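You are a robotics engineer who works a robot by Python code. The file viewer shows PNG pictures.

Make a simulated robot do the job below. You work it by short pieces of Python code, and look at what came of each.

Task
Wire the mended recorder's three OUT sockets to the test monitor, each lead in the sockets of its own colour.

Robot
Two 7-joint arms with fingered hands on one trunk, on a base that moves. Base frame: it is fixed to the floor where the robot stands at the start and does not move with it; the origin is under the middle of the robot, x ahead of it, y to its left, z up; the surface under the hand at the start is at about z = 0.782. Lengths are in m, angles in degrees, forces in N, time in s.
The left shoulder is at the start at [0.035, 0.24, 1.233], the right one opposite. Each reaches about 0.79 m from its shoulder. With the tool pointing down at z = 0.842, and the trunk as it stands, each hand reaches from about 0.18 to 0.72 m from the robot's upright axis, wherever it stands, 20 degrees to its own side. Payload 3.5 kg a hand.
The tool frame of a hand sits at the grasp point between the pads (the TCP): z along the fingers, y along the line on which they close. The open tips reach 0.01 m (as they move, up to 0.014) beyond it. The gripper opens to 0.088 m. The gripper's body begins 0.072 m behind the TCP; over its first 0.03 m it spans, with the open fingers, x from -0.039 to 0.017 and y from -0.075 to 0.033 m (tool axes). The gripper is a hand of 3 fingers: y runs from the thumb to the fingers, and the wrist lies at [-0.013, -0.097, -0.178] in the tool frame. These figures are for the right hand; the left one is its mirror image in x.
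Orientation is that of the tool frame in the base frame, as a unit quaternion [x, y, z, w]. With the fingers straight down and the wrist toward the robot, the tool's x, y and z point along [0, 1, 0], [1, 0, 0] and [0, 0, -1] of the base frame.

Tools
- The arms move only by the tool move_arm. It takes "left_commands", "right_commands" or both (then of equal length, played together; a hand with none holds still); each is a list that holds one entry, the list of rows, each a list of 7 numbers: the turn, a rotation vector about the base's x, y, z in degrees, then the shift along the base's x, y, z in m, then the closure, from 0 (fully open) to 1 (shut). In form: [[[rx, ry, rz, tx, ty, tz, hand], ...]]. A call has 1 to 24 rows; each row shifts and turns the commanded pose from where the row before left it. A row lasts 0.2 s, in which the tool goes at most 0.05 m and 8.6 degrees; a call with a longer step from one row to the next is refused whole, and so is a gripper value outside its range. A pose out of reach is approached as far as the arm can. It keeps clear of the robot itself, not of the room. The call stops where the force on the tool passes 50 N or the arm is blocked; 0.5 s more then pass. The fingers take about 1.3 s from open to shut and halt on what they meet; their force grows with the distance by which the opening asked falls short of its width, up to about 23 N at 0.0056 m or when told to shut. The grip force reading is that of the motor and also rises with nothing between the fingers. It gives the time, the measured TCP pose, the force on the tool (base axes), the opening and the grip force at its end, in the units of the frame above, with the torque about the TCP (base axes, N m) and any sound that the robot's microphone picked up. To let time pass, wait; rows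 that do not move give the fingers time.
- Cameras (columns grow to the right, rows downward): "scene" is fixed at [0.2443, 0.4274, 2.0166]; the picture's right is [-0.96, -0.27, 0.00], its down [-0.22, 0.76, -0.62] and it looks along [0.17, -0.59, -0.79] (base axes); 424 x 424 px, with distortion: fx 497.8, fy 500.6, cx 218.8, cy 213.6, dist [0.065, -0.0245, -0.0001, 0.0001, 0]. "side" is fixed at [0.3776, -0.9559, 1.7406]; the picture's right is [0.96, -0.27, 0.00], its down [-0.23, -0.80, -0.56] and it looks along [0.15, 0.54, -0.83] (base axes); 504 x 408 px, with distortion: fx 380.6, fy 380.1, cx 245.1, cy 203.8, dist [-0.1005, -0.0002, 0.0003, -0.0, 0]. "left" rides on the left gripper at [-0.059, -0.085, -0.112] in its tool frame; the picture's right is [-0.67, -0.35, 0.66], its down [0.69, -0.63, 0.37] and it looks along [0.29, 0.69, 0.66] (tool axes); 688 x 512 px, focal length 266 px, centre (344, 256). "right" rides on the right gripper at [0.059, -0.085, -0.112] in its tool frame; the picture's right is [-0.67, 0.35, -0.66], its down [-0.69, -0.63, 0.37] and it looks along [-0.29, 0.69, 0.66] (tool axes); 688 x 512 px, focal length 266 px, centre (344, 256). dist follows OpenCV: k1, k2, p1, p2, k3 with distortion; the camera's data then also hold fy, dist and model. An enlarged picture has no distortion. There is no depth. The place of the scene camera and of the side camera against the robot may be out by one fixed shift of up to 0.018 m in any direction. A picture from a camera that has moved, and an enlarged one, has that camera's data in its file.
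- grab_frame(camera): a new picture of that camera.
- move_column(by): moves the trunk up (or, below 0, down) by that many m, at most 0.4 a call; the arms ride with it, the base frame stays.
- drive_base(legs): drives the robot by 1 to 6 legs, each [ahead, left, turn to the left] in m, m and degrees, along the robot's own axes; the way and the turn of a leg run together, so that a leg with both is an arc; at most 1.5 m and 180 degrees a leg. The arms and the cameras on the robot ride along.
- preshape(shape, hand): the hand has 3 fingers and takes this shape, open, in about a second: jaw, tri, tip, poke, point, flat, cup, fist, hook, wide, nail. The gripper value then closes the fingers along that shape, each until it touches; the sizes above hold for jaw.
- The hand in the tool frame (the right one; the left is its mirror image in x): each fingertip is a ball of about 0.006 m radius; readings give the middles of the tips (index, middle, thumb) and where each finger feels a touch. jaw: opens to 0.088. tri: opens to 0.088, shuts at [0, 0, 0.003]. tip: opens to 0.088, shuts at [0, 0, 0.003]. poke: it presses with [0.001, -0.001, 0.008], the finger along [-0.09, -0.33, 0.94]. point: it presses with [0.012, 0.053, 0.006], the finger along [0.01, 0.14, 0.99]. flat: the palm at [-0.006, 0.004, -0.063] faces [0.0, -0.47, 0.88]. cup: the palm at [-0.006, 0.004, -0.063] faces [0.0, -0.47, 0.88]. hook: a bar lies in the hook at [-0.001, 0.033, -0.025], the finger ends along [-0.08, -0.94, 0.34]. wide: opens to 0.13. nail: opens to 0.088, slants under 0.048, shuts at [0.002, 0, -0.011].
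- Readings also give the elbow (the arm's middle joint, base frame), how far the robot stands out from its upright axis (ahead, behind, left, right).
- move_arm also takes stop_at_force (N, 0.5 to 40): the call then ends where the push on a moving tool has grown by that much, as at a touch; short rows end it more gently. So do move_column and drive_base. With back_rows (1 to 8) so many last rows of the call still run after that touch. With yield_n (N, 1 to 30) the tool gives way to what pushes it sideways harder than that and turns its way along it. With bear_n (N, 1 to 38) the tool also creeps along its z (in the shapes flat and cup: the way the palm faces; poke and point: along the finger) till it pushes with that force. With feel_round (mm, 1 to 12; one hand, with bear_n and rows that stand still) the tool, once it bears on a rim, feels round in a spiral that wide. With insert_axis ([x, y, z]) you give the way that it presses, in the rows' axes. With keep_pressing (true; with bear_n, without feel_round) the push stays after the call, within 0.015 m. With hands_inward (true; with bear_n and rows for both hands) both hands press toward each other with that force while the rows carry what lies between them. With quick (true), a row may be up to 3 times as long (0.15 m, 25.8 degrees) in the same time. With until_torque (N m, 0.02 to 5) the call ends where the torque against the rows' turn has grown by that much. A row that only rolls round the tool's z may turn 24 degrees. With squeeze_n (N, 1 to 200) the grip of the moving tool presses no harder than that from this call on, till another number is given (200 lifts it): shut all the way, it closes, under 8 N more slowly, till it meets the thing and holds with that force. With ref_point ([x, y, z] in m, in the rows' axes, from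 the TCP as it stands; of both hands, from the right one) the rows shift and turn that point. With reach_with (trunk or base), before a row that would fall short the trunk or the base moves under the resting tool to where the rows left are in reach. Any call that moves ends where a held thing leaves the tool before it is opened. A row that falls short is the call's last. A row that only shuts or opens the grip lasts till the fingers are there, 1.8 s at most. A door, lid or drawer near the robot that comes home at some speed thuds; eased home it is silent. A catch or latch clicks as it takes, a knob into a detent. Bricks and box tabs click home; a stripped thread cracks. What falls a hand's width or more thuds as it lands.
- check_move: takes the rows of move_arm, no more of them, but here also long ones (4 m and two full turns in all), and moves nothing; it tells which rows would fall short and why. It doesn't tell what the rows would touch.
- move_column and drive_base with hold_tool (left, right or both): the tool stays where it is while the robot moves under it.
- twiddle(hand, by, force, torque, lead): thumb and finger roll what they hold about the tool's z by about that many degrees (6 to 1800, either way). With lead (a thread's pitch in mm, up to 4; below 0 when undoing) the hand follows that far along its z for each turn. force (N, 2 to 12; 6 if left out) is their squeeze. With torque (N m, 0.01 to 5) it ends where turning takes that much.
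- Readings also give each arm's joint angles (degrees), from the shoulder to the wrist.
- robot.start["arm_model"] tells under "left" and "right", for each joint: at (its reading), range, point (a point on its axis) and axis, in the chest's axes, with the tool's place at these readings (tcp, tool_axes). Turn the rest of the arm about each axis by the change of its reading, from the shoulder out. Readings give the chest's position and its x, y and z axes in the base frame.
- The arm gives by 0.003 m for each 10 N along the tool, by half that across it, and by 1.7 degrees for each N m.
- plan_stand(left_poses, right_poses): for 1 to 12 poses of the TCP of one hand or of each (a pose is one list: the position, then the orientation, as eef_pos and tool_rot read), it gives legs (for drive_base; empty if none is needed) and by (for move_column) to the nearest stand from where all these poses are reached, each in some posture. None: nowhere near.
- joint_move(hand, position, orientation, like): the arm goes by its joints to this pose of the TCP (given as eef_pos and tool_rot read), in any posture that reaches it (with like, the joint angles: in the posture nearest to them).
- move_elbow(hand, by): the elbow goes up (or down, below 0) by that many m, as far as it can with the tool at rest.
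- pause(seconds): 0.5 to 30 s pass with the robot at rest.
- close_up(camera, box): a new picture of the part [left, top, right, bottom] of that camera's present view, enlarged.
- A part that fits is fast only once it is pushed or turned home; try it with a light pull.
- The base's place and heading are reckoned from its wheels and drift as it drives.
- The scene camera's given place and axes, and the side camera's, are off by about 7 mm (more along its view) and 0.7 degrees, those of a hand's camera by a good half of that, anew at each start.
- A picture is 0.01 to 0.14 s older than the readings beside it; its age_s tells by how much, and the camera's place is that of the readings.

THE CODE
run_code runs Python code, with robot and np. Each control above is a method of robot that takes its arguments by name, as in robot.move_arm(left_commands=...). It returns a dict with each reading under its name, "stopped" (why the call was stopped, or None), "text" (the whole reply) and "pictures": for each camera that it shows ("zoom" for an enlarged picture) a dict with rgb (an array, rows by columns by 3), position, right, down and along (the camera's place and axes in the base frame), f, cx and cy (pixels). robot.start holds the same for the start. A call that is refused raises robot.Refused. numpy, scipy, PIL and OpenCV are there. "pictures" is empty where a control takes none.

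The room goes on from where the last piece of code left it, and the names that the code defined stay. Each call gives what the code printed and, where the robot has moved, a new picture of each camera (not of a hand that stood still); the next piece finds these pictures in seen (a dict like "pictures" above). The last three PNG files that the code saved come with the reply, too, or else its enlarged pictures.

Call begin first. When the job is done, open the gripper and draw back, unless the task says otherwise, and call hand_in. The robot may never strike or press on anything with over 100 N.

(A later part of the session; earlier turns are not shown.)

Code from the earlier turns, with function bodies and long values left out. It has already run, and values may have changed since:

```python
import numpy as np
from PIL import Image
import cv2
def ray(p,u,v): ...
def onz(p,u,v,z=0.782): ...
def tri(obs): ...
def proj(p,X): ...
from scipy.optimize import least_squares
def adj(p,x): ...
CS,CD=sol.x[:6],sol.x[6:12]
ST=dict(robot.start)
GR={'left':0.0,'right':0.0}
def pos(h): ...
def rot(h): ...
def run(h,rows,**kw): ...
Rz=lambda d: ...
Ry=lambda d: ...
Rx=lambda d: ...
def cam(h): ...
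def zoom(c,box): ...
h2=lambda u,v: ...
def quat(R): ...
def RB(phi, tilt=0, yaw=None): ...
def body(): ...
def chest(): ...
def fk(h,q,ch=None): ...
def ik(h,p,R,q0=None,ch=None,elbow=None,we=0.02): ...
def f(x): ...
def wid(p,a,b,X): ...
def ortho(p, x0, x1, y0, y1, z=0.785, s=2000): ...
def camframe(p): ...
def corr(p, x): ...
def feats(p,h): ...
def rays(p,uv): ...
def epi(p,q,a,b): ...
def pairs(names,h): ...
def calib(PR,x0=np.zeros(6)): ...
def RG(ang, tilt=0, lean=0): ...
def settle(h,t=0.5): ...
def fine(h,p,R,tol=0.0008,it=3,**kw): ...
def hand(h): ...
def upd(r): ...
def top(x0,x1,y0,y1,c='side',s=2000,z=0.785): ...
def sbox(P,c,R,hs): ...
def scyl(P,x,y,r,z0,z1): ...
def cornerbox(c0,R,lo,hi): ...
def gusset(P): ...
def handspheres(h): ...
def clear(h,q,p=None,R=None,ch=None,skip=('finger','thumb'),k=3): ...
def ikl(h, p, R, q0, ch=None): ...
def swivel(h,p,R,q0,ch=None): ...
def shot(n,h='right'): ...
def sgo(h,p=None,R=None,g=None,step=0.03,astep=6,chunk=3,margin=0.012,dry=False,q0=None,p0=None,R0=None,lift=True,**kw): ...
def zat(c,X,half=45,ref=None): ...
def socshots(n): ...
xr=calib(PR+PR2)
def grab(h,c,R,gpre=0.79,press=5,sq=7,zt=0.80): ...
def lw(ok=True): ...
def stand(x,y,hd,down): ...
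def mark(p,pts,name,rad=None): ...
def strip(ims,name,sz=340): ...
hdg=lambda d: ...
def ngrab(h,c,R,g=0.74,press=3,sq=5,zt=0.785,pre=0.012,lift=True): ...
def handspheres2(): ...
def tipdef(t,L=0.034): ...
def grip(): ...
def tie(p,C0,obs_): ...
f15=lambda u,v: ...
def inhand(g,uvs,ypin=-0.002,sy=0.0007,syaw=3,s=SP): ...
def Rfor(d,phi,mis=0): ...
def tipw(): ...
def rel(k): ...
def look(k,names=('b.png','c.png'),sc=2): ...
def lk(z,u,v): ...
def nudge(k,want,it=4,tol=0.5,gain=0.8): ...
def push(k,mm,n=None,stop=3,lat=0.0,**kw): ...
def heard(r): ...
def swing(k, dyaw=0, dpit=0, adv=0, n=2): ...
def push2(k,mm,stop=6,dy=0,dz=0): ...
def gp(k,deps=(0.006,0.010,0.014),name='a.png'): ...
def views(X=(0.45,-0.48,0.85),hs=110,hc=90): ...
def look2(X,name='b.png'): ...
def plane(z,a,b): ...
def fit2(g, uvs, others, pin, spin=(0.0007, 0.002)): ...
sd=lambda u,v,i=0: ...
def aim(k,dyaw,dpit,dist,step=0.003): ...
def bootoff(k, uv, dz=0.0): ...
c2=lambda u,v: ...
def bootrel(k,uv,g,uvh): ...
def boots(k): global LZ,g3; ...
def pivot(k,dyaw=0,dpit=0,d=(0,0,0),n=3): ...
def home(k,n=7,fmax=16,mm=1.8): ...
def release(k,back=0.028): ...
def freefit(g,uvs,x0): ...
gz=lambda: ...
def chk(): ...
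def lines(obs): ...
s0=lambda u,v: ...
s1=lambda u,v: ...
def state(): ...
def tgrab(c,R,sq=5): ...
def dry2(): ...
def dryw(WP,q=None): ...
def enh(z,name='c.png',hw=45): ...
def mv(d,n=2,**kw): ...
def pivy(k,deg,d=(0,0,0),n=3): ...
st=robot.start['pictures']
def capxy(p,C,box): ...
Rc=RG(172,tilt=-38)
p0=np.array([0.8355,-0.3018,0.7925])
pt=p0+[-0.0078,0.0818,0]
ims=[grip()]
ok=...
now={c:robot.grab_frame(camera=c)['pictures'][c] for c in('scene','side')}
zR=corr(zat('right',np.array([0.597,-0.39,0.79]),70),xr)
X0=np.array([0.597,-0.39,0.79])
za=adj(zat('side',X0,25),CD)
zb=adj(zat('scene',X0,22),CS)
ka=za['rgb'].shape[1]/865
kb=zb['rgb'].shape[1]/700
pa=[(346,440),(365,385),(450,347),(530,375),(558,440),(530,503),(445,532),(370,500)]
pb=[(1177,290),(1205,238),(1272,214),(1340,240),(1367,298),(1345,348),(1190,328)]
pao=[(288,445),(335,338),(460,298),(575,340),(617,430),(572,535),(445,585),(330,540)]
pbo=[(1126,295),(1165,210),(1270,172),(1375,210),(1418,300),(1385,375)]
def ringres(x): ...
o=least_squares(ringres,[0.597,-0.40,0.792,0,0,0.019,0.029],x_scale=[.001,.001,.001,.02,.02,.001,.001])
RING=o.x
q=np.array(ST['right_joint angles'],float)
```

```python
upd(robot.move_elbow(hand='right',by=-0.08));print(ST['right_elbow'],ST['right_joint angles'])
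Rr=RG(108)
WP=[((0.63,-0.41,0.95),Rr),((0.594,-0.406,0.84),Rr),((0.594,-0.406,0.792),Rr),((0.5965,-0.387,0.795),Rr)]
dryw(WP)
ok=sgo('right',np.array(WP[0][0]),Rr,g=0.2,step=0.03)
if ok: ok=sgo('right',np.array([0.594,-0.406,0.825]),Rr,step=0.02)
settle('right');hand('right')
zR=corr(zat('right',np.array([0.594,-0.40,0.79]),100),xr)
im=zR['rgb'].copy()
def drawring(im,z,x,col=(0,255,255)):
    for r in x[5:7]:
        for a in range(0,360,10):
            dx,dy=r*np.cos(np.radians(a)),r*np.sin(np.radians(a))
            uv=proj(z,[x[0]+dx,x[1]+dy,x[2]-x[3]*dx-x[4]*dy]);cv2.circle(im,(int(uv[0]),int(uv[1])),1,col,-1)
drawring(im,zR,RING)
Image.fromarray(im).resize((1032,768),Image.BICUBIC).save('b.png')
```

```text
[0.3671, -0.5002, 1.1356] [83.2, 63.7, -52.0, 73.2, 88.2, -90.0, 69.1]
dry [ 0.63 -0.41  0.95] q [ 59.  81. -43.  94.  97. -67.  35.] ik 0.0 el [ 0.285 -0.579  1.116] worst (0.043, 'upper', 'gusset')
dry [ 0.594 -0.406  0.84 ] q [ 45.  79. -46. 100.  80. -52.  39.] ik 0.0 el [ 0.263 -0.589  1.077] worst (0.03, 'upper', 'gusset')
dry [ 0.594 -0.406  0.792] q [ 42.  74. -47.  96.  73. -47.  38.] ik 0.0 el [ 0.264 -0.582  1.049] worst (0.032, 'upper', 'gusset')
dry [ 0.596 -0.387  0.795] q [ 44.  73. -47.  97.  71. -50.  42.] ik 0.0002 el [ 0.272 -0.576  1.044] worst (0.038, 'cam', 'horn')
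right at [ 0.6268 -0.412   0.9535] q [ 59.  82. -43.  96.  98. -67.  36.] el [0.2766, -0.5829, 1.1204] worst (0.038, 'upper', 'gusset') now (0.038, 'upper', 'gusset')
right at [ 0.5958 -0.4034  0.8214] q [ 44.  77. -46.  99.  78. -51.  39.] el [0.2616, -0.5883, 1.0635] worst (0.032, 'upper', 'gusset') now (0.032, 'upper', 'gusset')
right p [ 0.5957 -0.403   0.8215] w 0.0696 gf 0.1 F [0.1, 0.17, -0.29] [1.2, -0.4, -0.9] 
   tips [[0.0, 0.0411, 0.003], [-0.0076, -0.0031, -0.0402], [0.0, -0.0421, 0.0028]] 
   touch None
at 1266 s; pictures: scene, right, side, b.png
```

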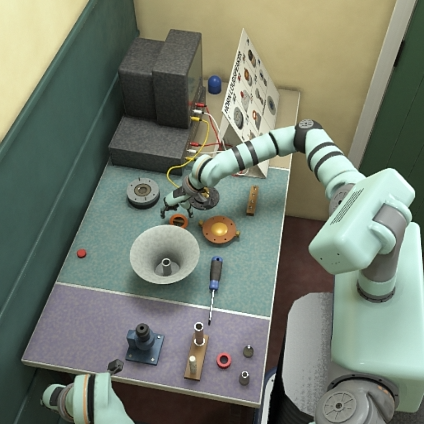

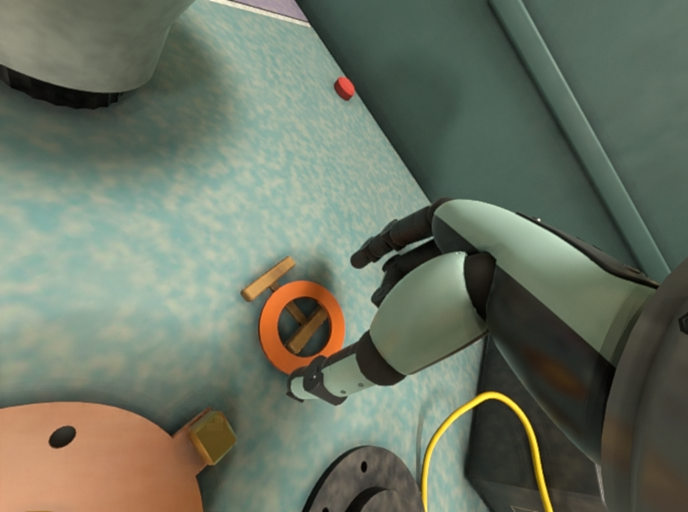

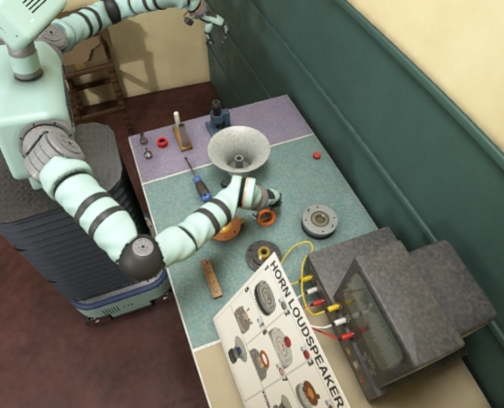

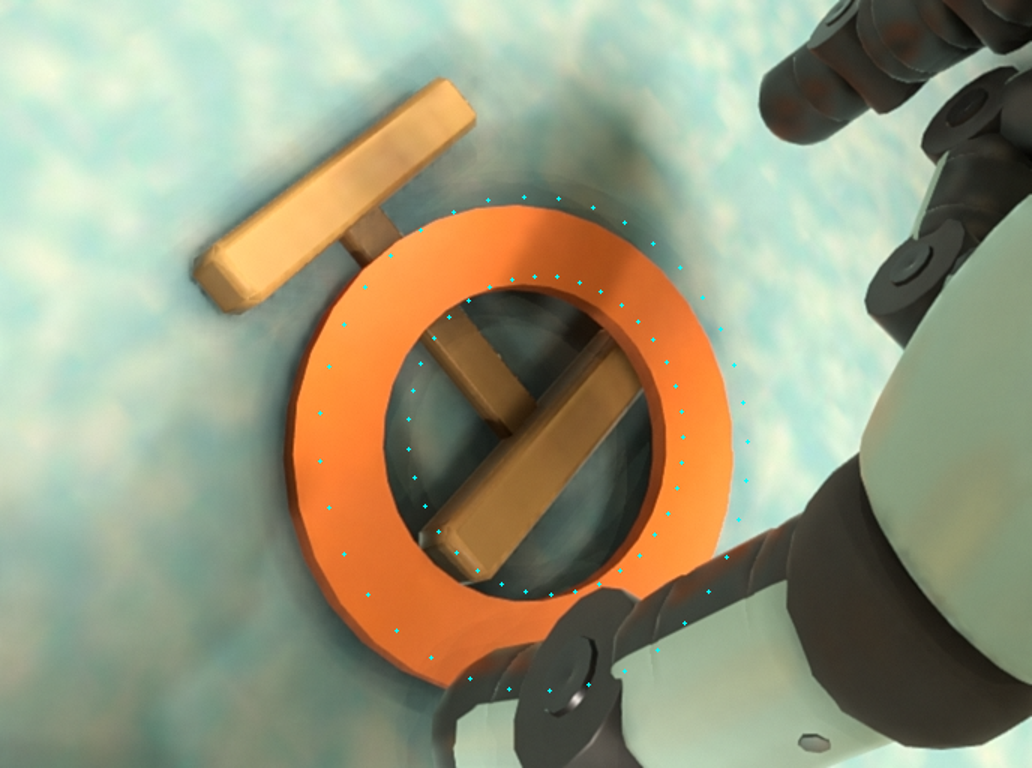

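```python
pc_i=[(385,430),(405,358),(460,302),(525,285),(595,305),(645,360),(666,440),(650,515),(595,582),(520,601),(450,575),(402,510)]
pc_o=[(293,440),(315,330),(395,240),(510,205),(620,232),(700,320),(732,440),(718,555),(350,620),(310,540)]
def ringres2(x):
    c=x[:3];n=np.array([x[3],x[4],1.]);n/=np.linalg.norm(n);out=list(ringres(x)*0.3)
    for pts,r in((pc_i,x[5]),(pc_o,x[6])):
        for u,v in pts:
            O,d=ray(zR,*f15(u,v));P=O+d*((c-O)@n)/(d@n);out.append((np.linalg.norm(P-c)-r)*1000)
    return np.array(out)
o=least_squares(ringres2,RING,x_scale=[.001,.001,.001,.02,.02,.001,.001]);print(o.x.round(4),np.degrees(o.x[3:5]),np.abs(o.fun).max())
RING2=o.x
for z_ in (0.786,0.788,0.790):
    print(z_,[onz(zR,*f15(u,v),z_).round(4) for u,v in((228,272),(456,100),(462,545))])
```

```text
[ 0.5926 -0.4056  0.7891 -0.1325  0.0318  0.0183  0.0286] [-7.593   1.8215] 0.8520973222646947
0.786 [array([ 0.5741, -0.3699,  0.786 ]), array([ 0.6128, -0.3668,  0.786 ]), array([ 0.5788, -0.4099,  0.786 ])]
0.788 [array([ 0.5731, -0.3699,  0.788 ]), array([ 0.6112, -0.3669,  0.788 ]), array([ 0.5777, -0.4093,  0.788 ])]
0.79 [array([ 0.5721, -0.37  ,  0.79  ]), array([ 0.6096, -0.3669,  0.79  ]), array([ 0.5766, -0.4088,  0.79  ])]
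at 1266 s; pictures: none, as the robot has not moved
```

```python
Rr=RG(124)
pr=np.array([RING2[0],RING2[1],0.799])+Rr@[0,0.0005,0]
ok=sgo('right',pr+[0,0,0.018],Rr,g=0.22,step=0.01,lift=False)
if ok:
    fine('right',pr+[0,0,0.004],Rr,it=2,step=0.004)
    run('right',[[0,0,0,0,0,-0.001,GR['right']]]*12,stop_at_force=1.5);settle('right');hand('right')
zR=corr(zat('right',np.array([0.594,-0.40,0.79]),110),xr)
im=zR['rgb'].copy();drawring(im,zR,RING2)
Image.fromarray(im).resize((1032,768),Image.BICUBIC).save('c.png')
views((0.597,-0.39,0.79),30,28)
```

```text
right at [ 0.5934 -0.4053  0.8164] q [ 44.  76. -45.  94.  95. -47.   7.] el [0.2614, -0.5864, 1.0614] worst (0.033, 'upper', 'gusset') now (0.033, 'upper', 'gusset')
fine err [ 0.758  -1.5725  0.7   ]
stopped: stopped in row 12 (right hand): the force on the tool changed by as much as was asked; the commanded pose now lies on the row's line, as far along as the tool got
right p [ 0.5923 -0.4055  0.7914] w 0.0678 gf 0.1 F [-0.41, 0.04, 0.46] [0.2, 0.0, 0.2] 
   tips [[0.0004, 0.0404, 0.0034], [-0.0076, -0.0031, -0.0402], [-0.0005, -0.0406, 0.0024]] 
   touch None
at 1274 s; pictures: scene, right, side, c.png, b.png
```

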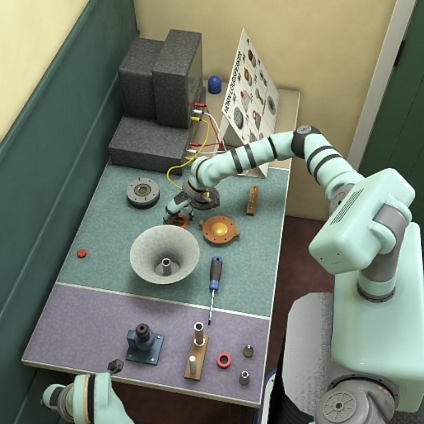

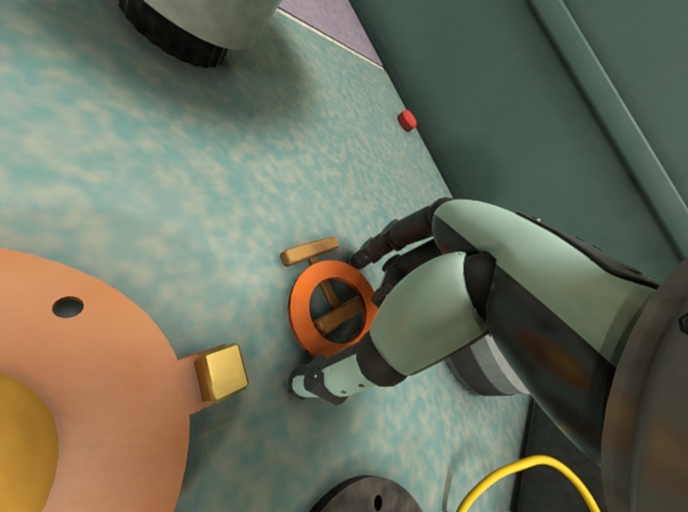

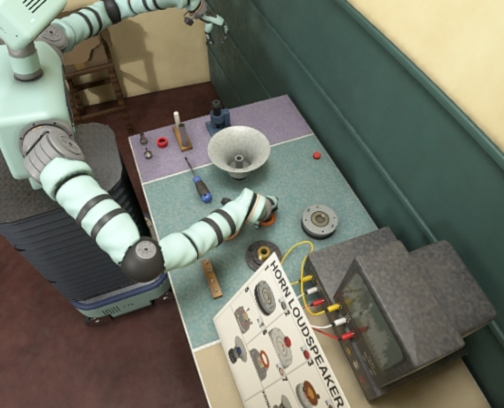

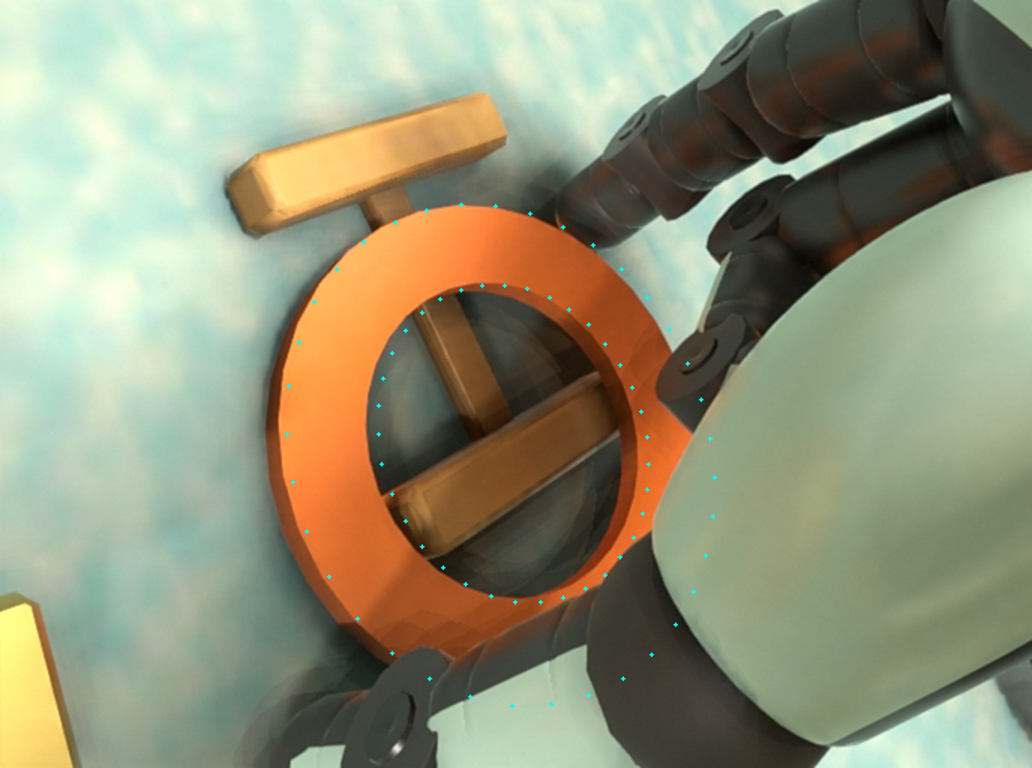

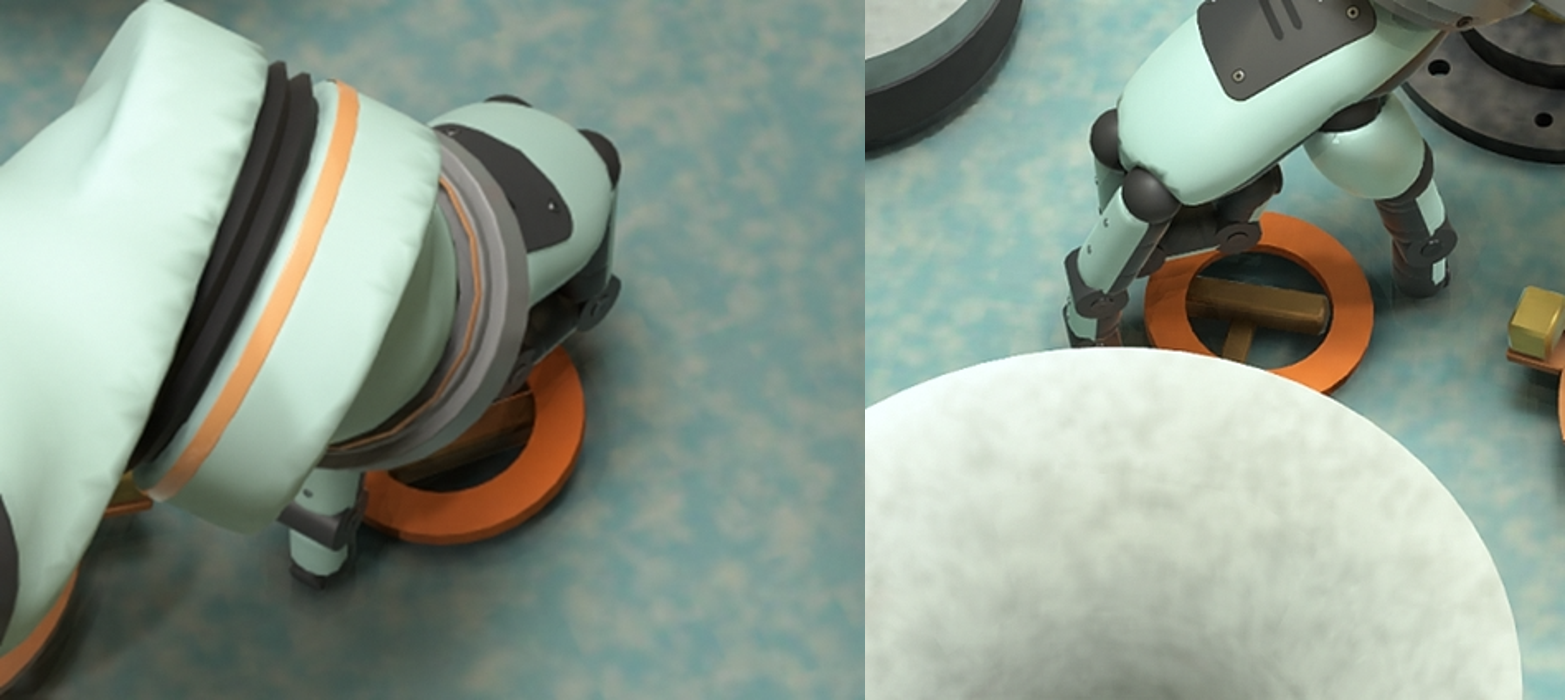

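```python
def rv(): return zoom('right',[250,225,420,395])['rgb']
ims=[rv()]
run('right',[[0,0,0,-0.0003,0.0005,0.0003,GR['right']]])
run('right',[[0,0,0,0,0,0,1.0]]*3,squeeze_n=4);run('right',[[0,0,0,0,0,0,1.0]]*3);hand('right');ims.append(rv())
if ST['right_width']>0.045:
    run('right',[[0,0,0,0,0,0.002,1.0]]*4);settle('right');hand('right');ims.append(rv())
strip(ims,'a.png',550)
views((0.597,-0.39,0.79),30,28)
```

```text
right p [ 0.5939 -0.4037  0.7917] w 0.0501 gf 3.5 F [0.76, 0.21, 2.05] [0.1, 0.6, 1.5] 
   tips [[-0.0006, 0.0287, 0.0046], [-0.0062, -0.0028, -0.0462], [0.0002, -0.0332, 0.003]] 
   touch [[0.0014, 0.0285, 0.0041], None, [0.0001, -0.0286, 0.0058]]
stopped: stopped in row 4 (right hand): the held thing left the tool; the commanded pose is now the measured one
right p [ 0.5929 -0.4034  0.7996] w 0.0171 gf 3.8 F [-0.59, -0.27, 1.53] [-0.1, -0.7, 0.0] 
   tips [[0.001, 0.0092, 0.0016], [-0.0079, -0.0032, -0.0429], [0.001, -0.0142, 0.0024]] 
   touch [None, None, [0.004, -0.0174, 0.0094]]
at 1280 s; pictures: scene, right, side, a.png, b.png
```

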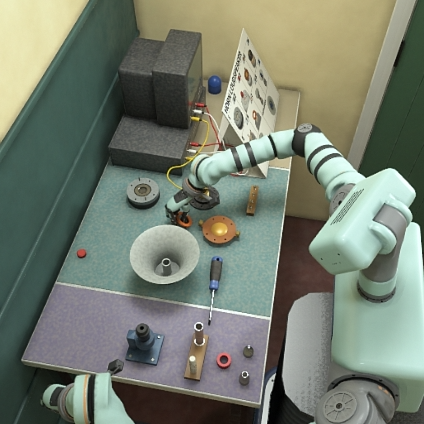

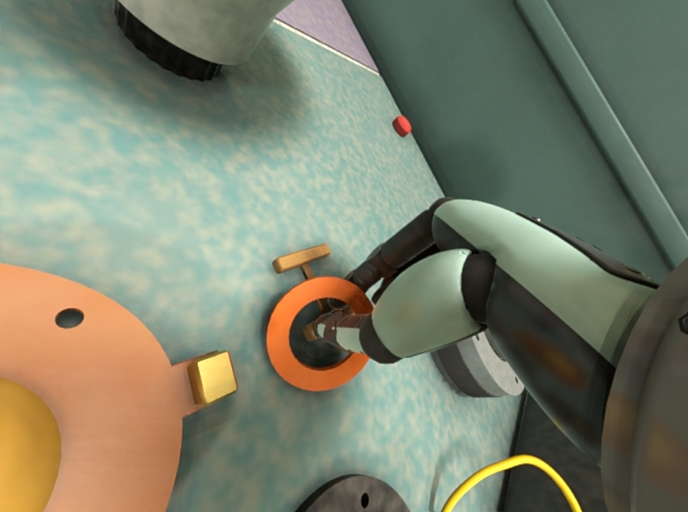

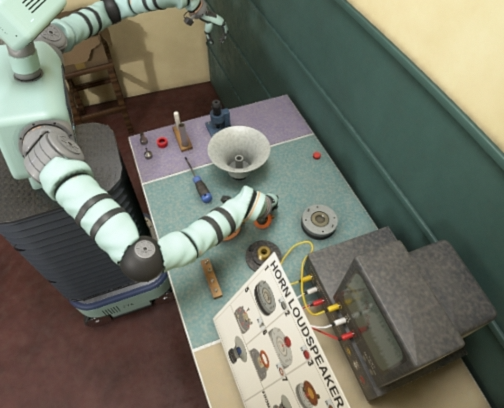

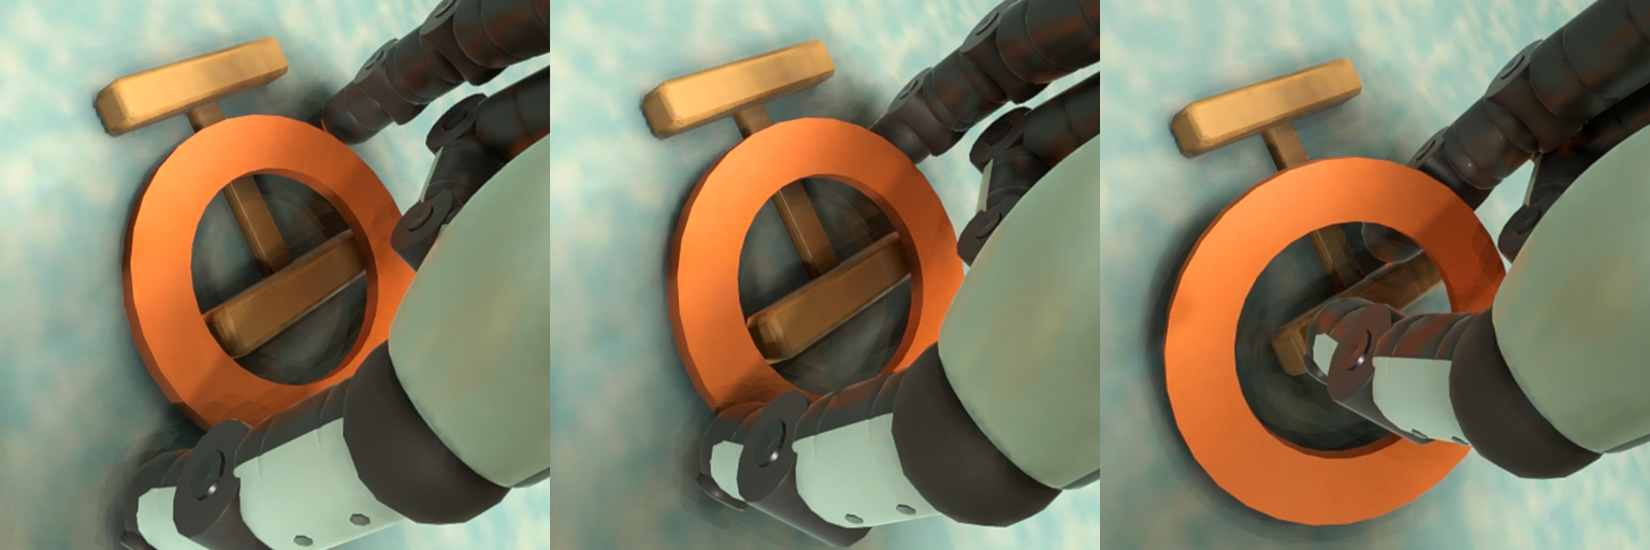

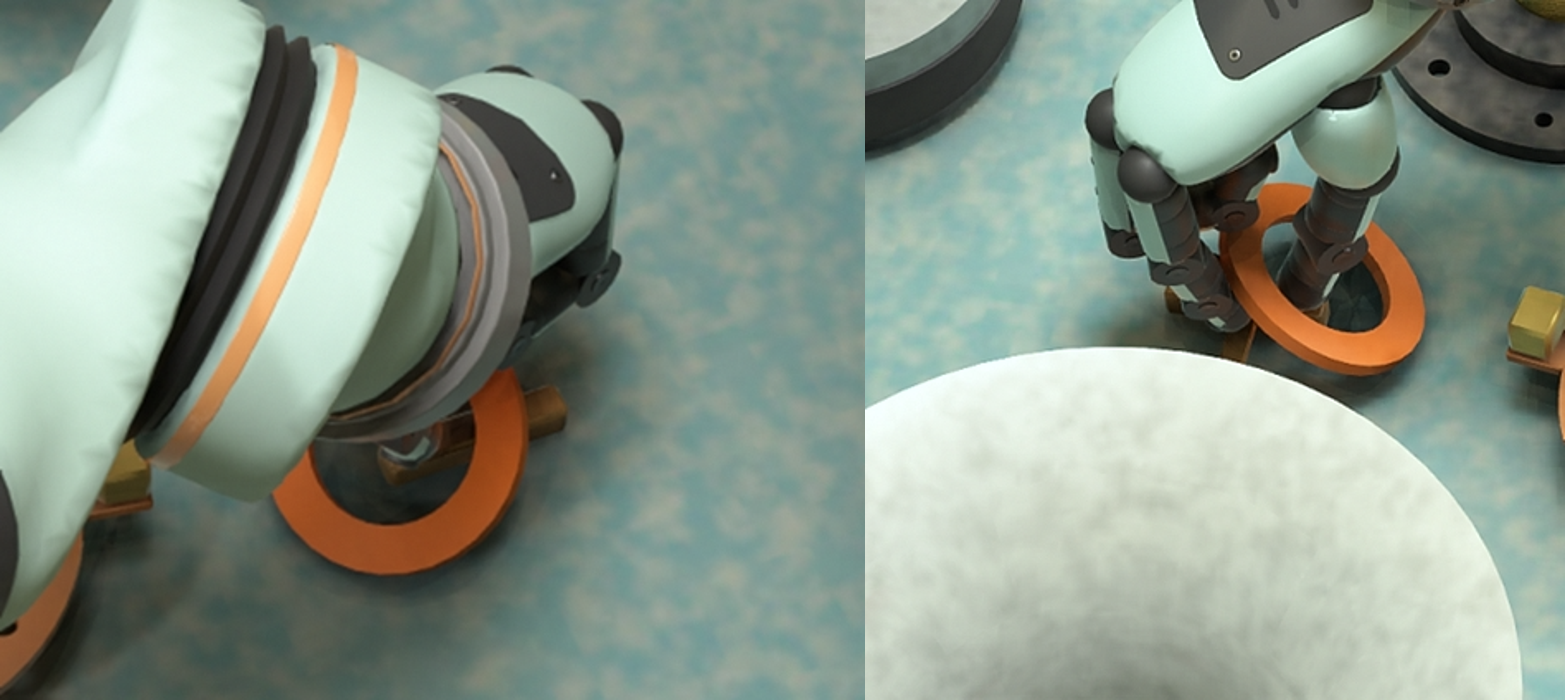

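```python
yv=rot('right')[:,1].copy();yv[2]=0
ims=[rv()]
run('right',[[0,0,0,*(yv*0.0018+[0,0,0.0015]),0.765]]+[[0,0,0,0,0,0,0.765]]*2,squeeze_n=4);hand('right');ims.append(rv())
for g in (0.725,0.685,0.645):
    run('right',[[0,0,0,*(yv*0.0018),g]]+[[0,0,0,0,0,0,g]]*1);ims.append(rv())
hand('right')
strip(ims,'a.png',380)
views((0.597,-0.39,0.79),30,28)
```

```text
right p [ 0.5938 -0.4015  0.8015] w 0.0205 gf 0.0 F [0.28, 0.17, 0.26] [0.3, -0.1, -0.5] 
   tips [[-0.0002, 0.0159, 0.0029], [-0.0076, -0.002, -0.0398], [-0.0005, -0.0173, 0.0028]] 
   touch None
right p [ 0.5977 -0.3989  0.8017] w 0.0309 gf 0.1 F None [-0.5, -0.4, 0.5] 
   tips [[0.0001, 0.0207, 0.0024], [-0.0076, -0.002, -0.0398], [0.0003, -0.0222, 0.002]] 
   touch None
at 1283 s; pictures: scene, right, side, a.png, b.png
```

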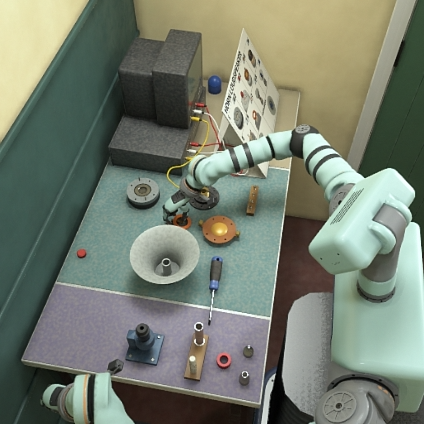

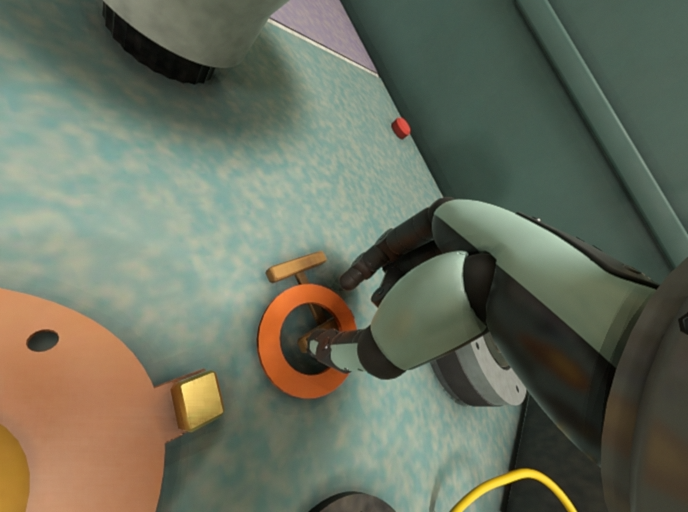

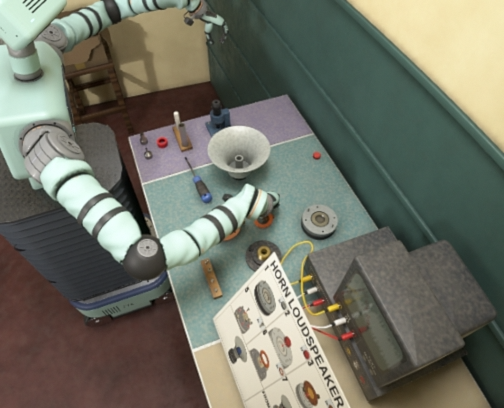

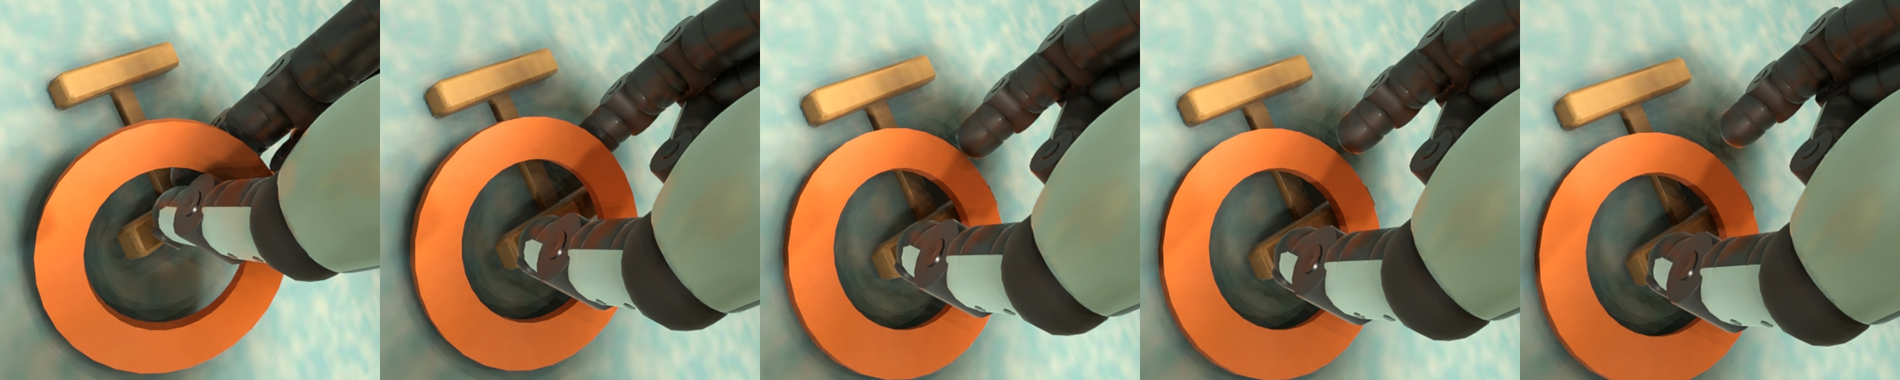

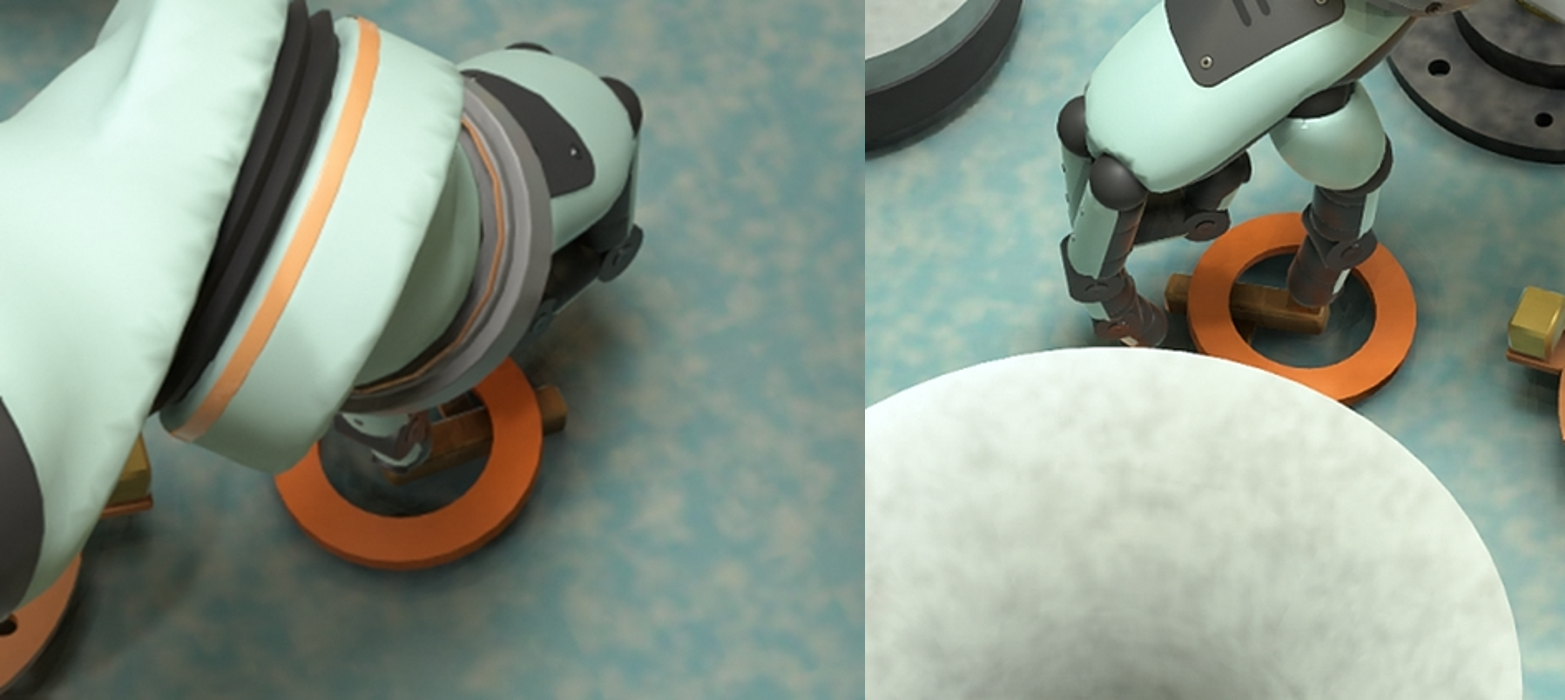

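```python
ok=sgo('right',pos('right')+[0,0,0.03],rot('right'),step=0.006,lift=False,stop_at_force=3)
run('right',[[0,0,0,0,0,0,0.3]]*2)
settle('right')
zR=corr(zat('right',np.array([0.588,-0.40,0.79]),100),xr)
Image.fromarray(zR['rgb']).resize((1032,768),Image.BICUBIC).save('c.png')
WP=[((0.596,-0.42,0.86),RG(165)),((0.596,-0.428,0.84),RG(205)),((0.596,-0.428,0.792),RG(205)),((0.607,-0.405,0.797),RG(205))]
dryw(WP)
```

```text
right at [ 0.5993 -0.3993  0.8305] q [ 46.  76. -45.  94.  96. -50.   9.] el [0.2675, -0.5846, 1.0644] worst (0.036, 'upper', 'gusset') now (0.037, 'upper', 'gusset')
dry [ 0.596 -0.42   0.86 ] q [ 52.  70. -38.  72. 136. -84. -43.] ik 0.0 el [ 0.3   -0.561  1.054] worst (0.037, 'upper', 'gusset')
dry [ 0.596 -0.428  0.84 ] q [  65.   55.  -44.   42.  150. -125.  -68.] ik 0.0 el [ 0.363 -0.492  1.048] worst (0.069, 'upper', 'gusset')
dry [ 0.596 -0.428  0.792] q [  64.   49.  -43.   33.  145. -121.  -76.] ik 0.0 el [ 0.37  -0.471  1.028] worst (0.043, 'palm', 'mag')
dry [ 0.607 -0.405  0.797] q [  67.   47.  -44.   31.  144. -121.  -75.] ik 0.0 el [ 0.38  -0.455  1.031] worst (0.041, 'palm', 'mag')
at 1286 s; pictures: scene, right, side, c.png
```

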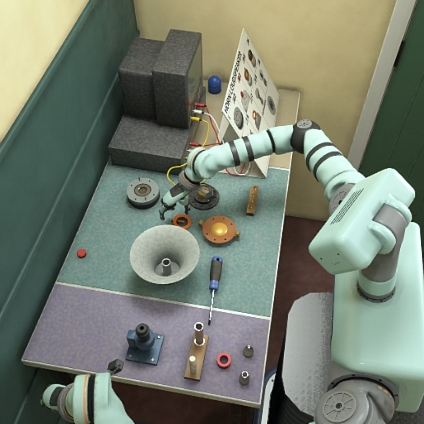

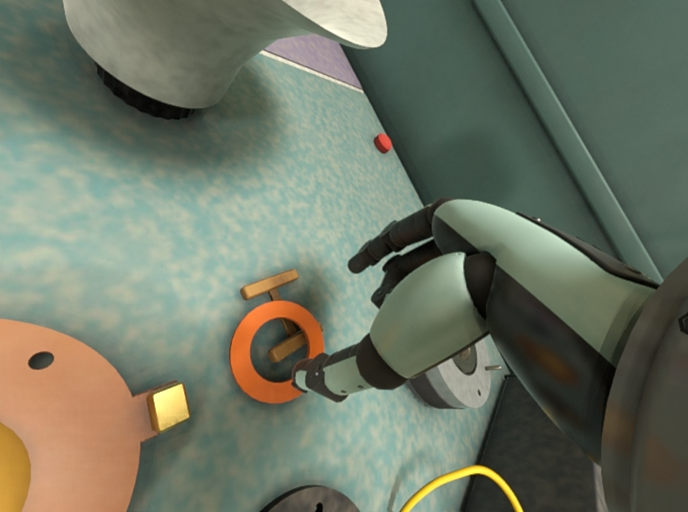

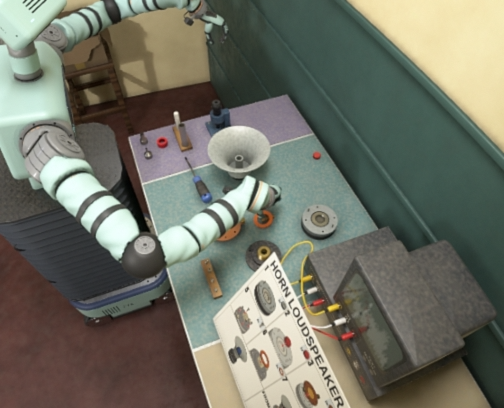

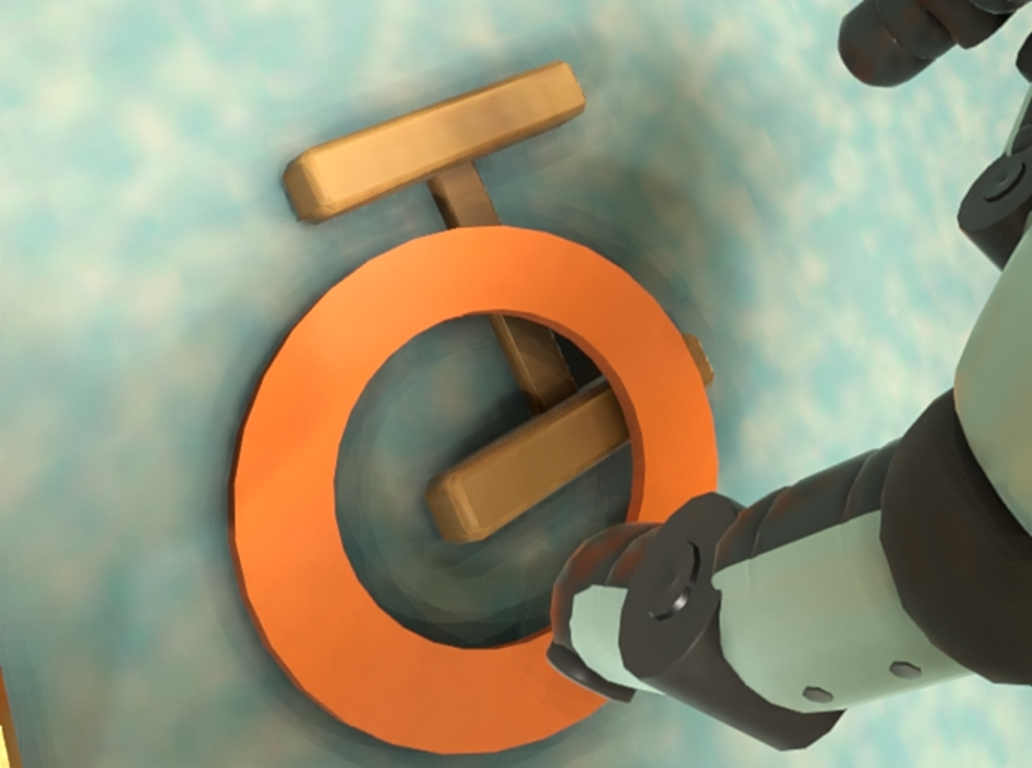

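```python
zR1=zR
ok=sgo('right',np.array([0.596,-0.42,0.875]),RG(165),step=0.02,stop_at_force=4)
if ok: ok=sgo('right',np.array([0.596,-0.428,0.85]),RG(205),g=0.8,step=0.02,stop_at_force=4)
settle('right');hand('right')
zR2=corr(zat('right',np.array([0.588,-0.405,0.79]),90),xr)
Image.fromarray(zR2['rgb']).resize((1032,768),Image.BICUBIC).save('c.png')
views((0.60,-0.45,0.82),50,45)
```

```text
right at [ 0.5952 -0.419   0.8752] q [ 52.  71. -37.  74. 136. -86. -40.] el [0.2965, -0.5661, 1.0616] worst (0.037, 'upper', 'gusset') now (0.059, 'upper', 'gusset')
right at [ 0.597  -0.4282  0.8517] q [  66.   56.  -42.   44.  151. -127.  -64.] el [0.3579, -0.4969, 1.0525] worst (0.069, 'upper', 'gusset') now (0.087, 'palm', 'horn')
right p [ 0.5974 -0.4283  0.8516] w 0.0181 gf 0.1 F [-0.23, -0.03, 0.06] [0.5, -0.2, -0.8] 
   tips [[-0.0003, 0.016, 0.0036], [-0.0081, -0.0036, -0.0386], [0.0, -0.0153, 0.0023]] 
   touch None
at 1293 s; pictures: scene, right, side, c.png, b.png
```

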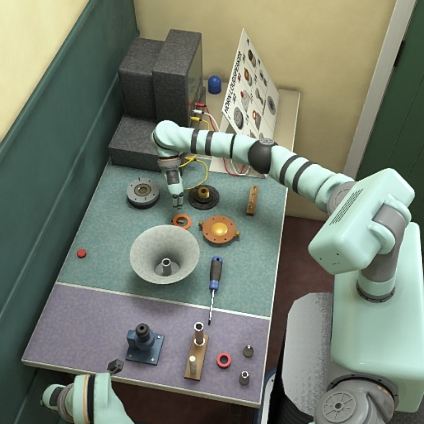

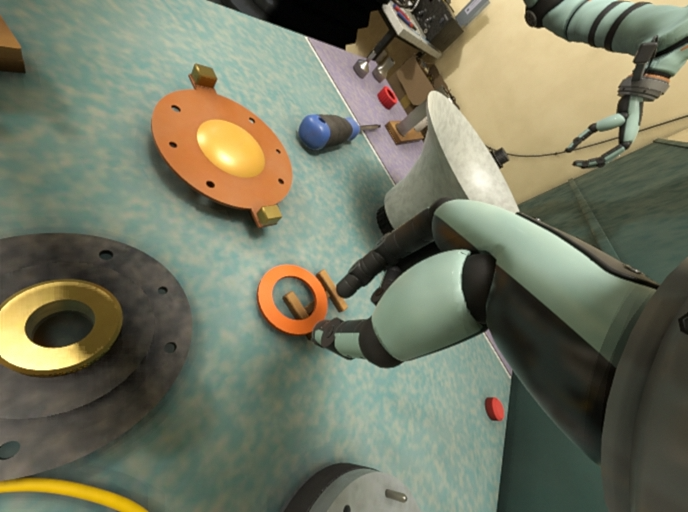

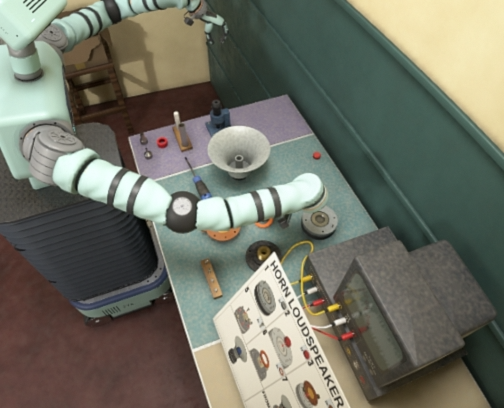

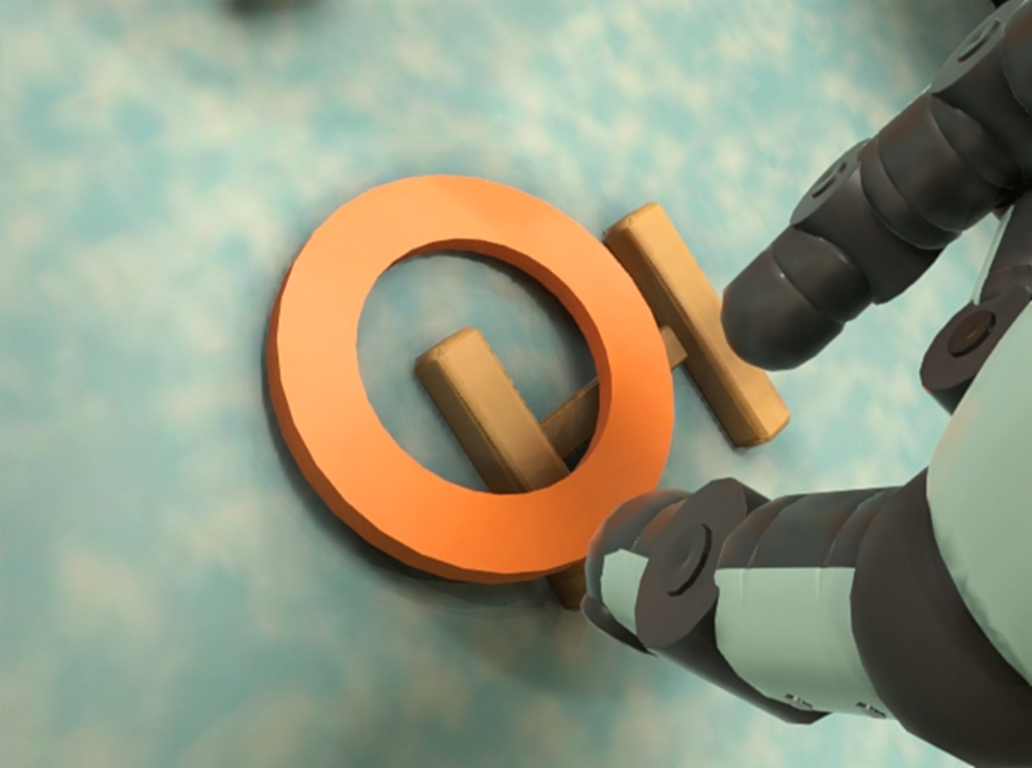

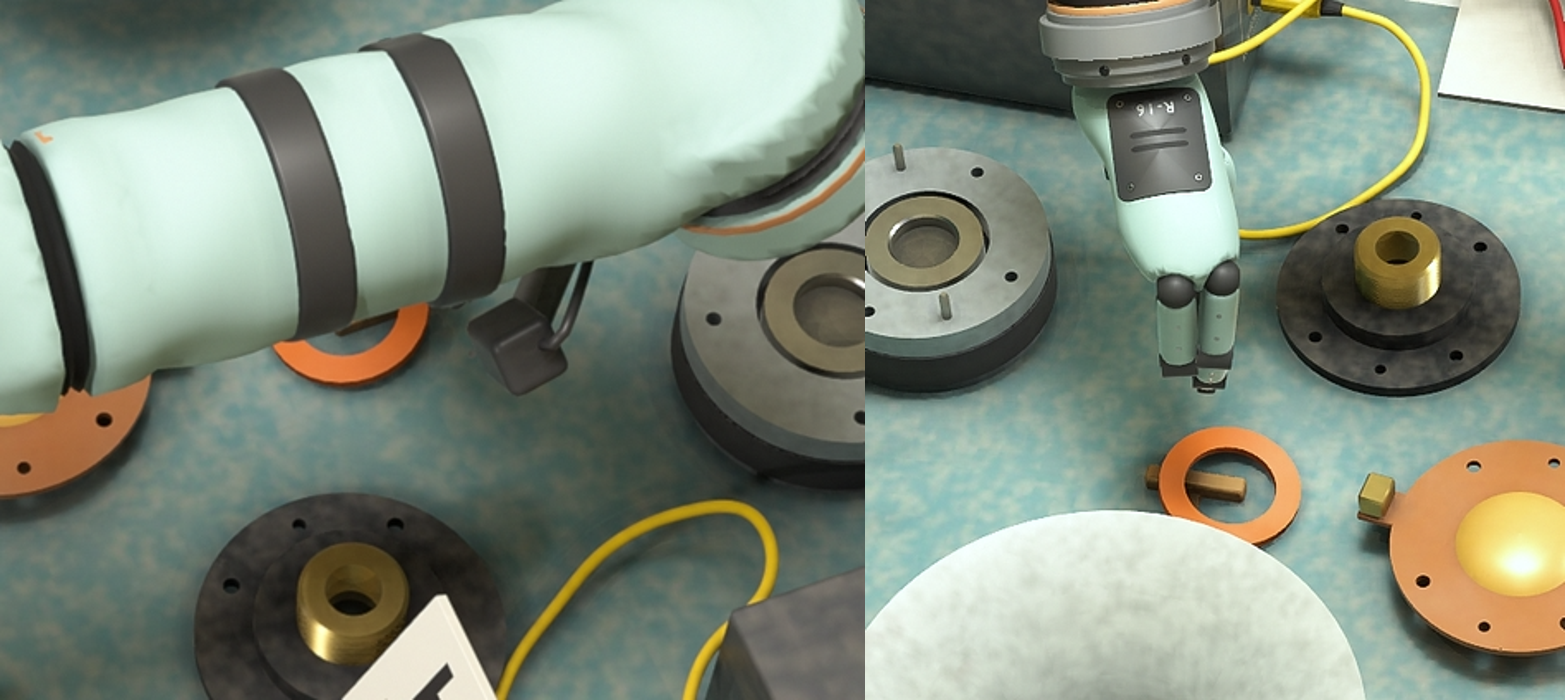

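```python
V=[(zR1,[(336,490),(357,395),(420,332),(495,310),(560,326),(612,372),(645,460),(643,510),(520,643),(470,649),(410,632),(360,575)],[(234,500),(262,378),(340,283),(430,235),(500,225),(590,247),(660,303),(705,385),(718,470),(560,733),(470,753),(370,735),(290,670),(248,590)]),
   (zR2,[(358,330),(378,275),(440,240),(505,246),(565,283),(600,340),(611,400),(595,455),(555,485),(505,494),(440,476),(385,420),(363,370)],[(278,340),(295,265),(350,200),(440,174),(530,195),(610,252),(660,335),(674,420),(655,490),(560,567),(490,572),(400,542),(330,480),(290,410)])]
def rr(x):
    c=x[:3];n=np.array([x[3],x[4],1.]);n/=np.linalg.norm(n);out=[]
    for z,pi,po in V:
        for pts,r in((pi,x[5]),(po,x[6])):
            for u,v in pts:
                O,d=ray(z,*f15(u,v));P=O+d*((c-O)@n)/(d@n);out.append((np.linalg.norm(P-c)-r)*1000)
    return np.array(out)
o=least_squares(rr,RING2,x_scale=[.001,.001,.001,.02,.02,.001,.001]);print(o.x.round(4),np.degrees(o.x[3:5]),np.abs(o.fun).max())
RING3=o.x
# bar ends (top faces' end middles)
for a,b in (((462,503),(450,345)),((312,180),(634,218)),((574,82),(770,428))):
    print(tri([(zR1,*f15(*a)),(zR2,*f15(*b))]))
for u,v in((450,345),(560,480)): print(onz(zR2,*f15(u,v),0.788))
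for ph in range(-100,-20,15):
    dx,dy=0.0235*np.cos(np.radians(ph)),0.0235*np.sin(np.radians(ph));print(ph,round(o.x[0]+dx,4),round(o.x[1]+dy,4),round(o.x[2]-o.x[3]*dx-o.x[4]*dy,4))
```

```text
[ 0.5829 -0.4072  0.7897 -0.168   0.0048  0.018   0.0279] [-9.6245  0.2729] 1.1688005192407973
(array([ 0.5789, -0.409 ,  0.7862]), array([0.0002, 0.0002]))
(array([ 0.5751, -0.3692,  0.7851]), array([0.0003, 0.0003]))
(array([ 0.6129, -0.366 ,  0.7869]), array([0., 0.]))
[ 0.5791 -0.41    0.788 ]
[ 0.6016 -0.4046  0.788 ]
-100 0.5788 -0.4304 0.7891
-85 0.5849 -0.4306 0.7902
-70 0.5909 -0.4293 0.7912
-55 0.5964 -0.4265 0.7921
-40 0.6009 -0.4223 0.7928
-25 0.6042 -0.4171 0.7933
at 1293 s; pictures: none, as the robot has not moved
```

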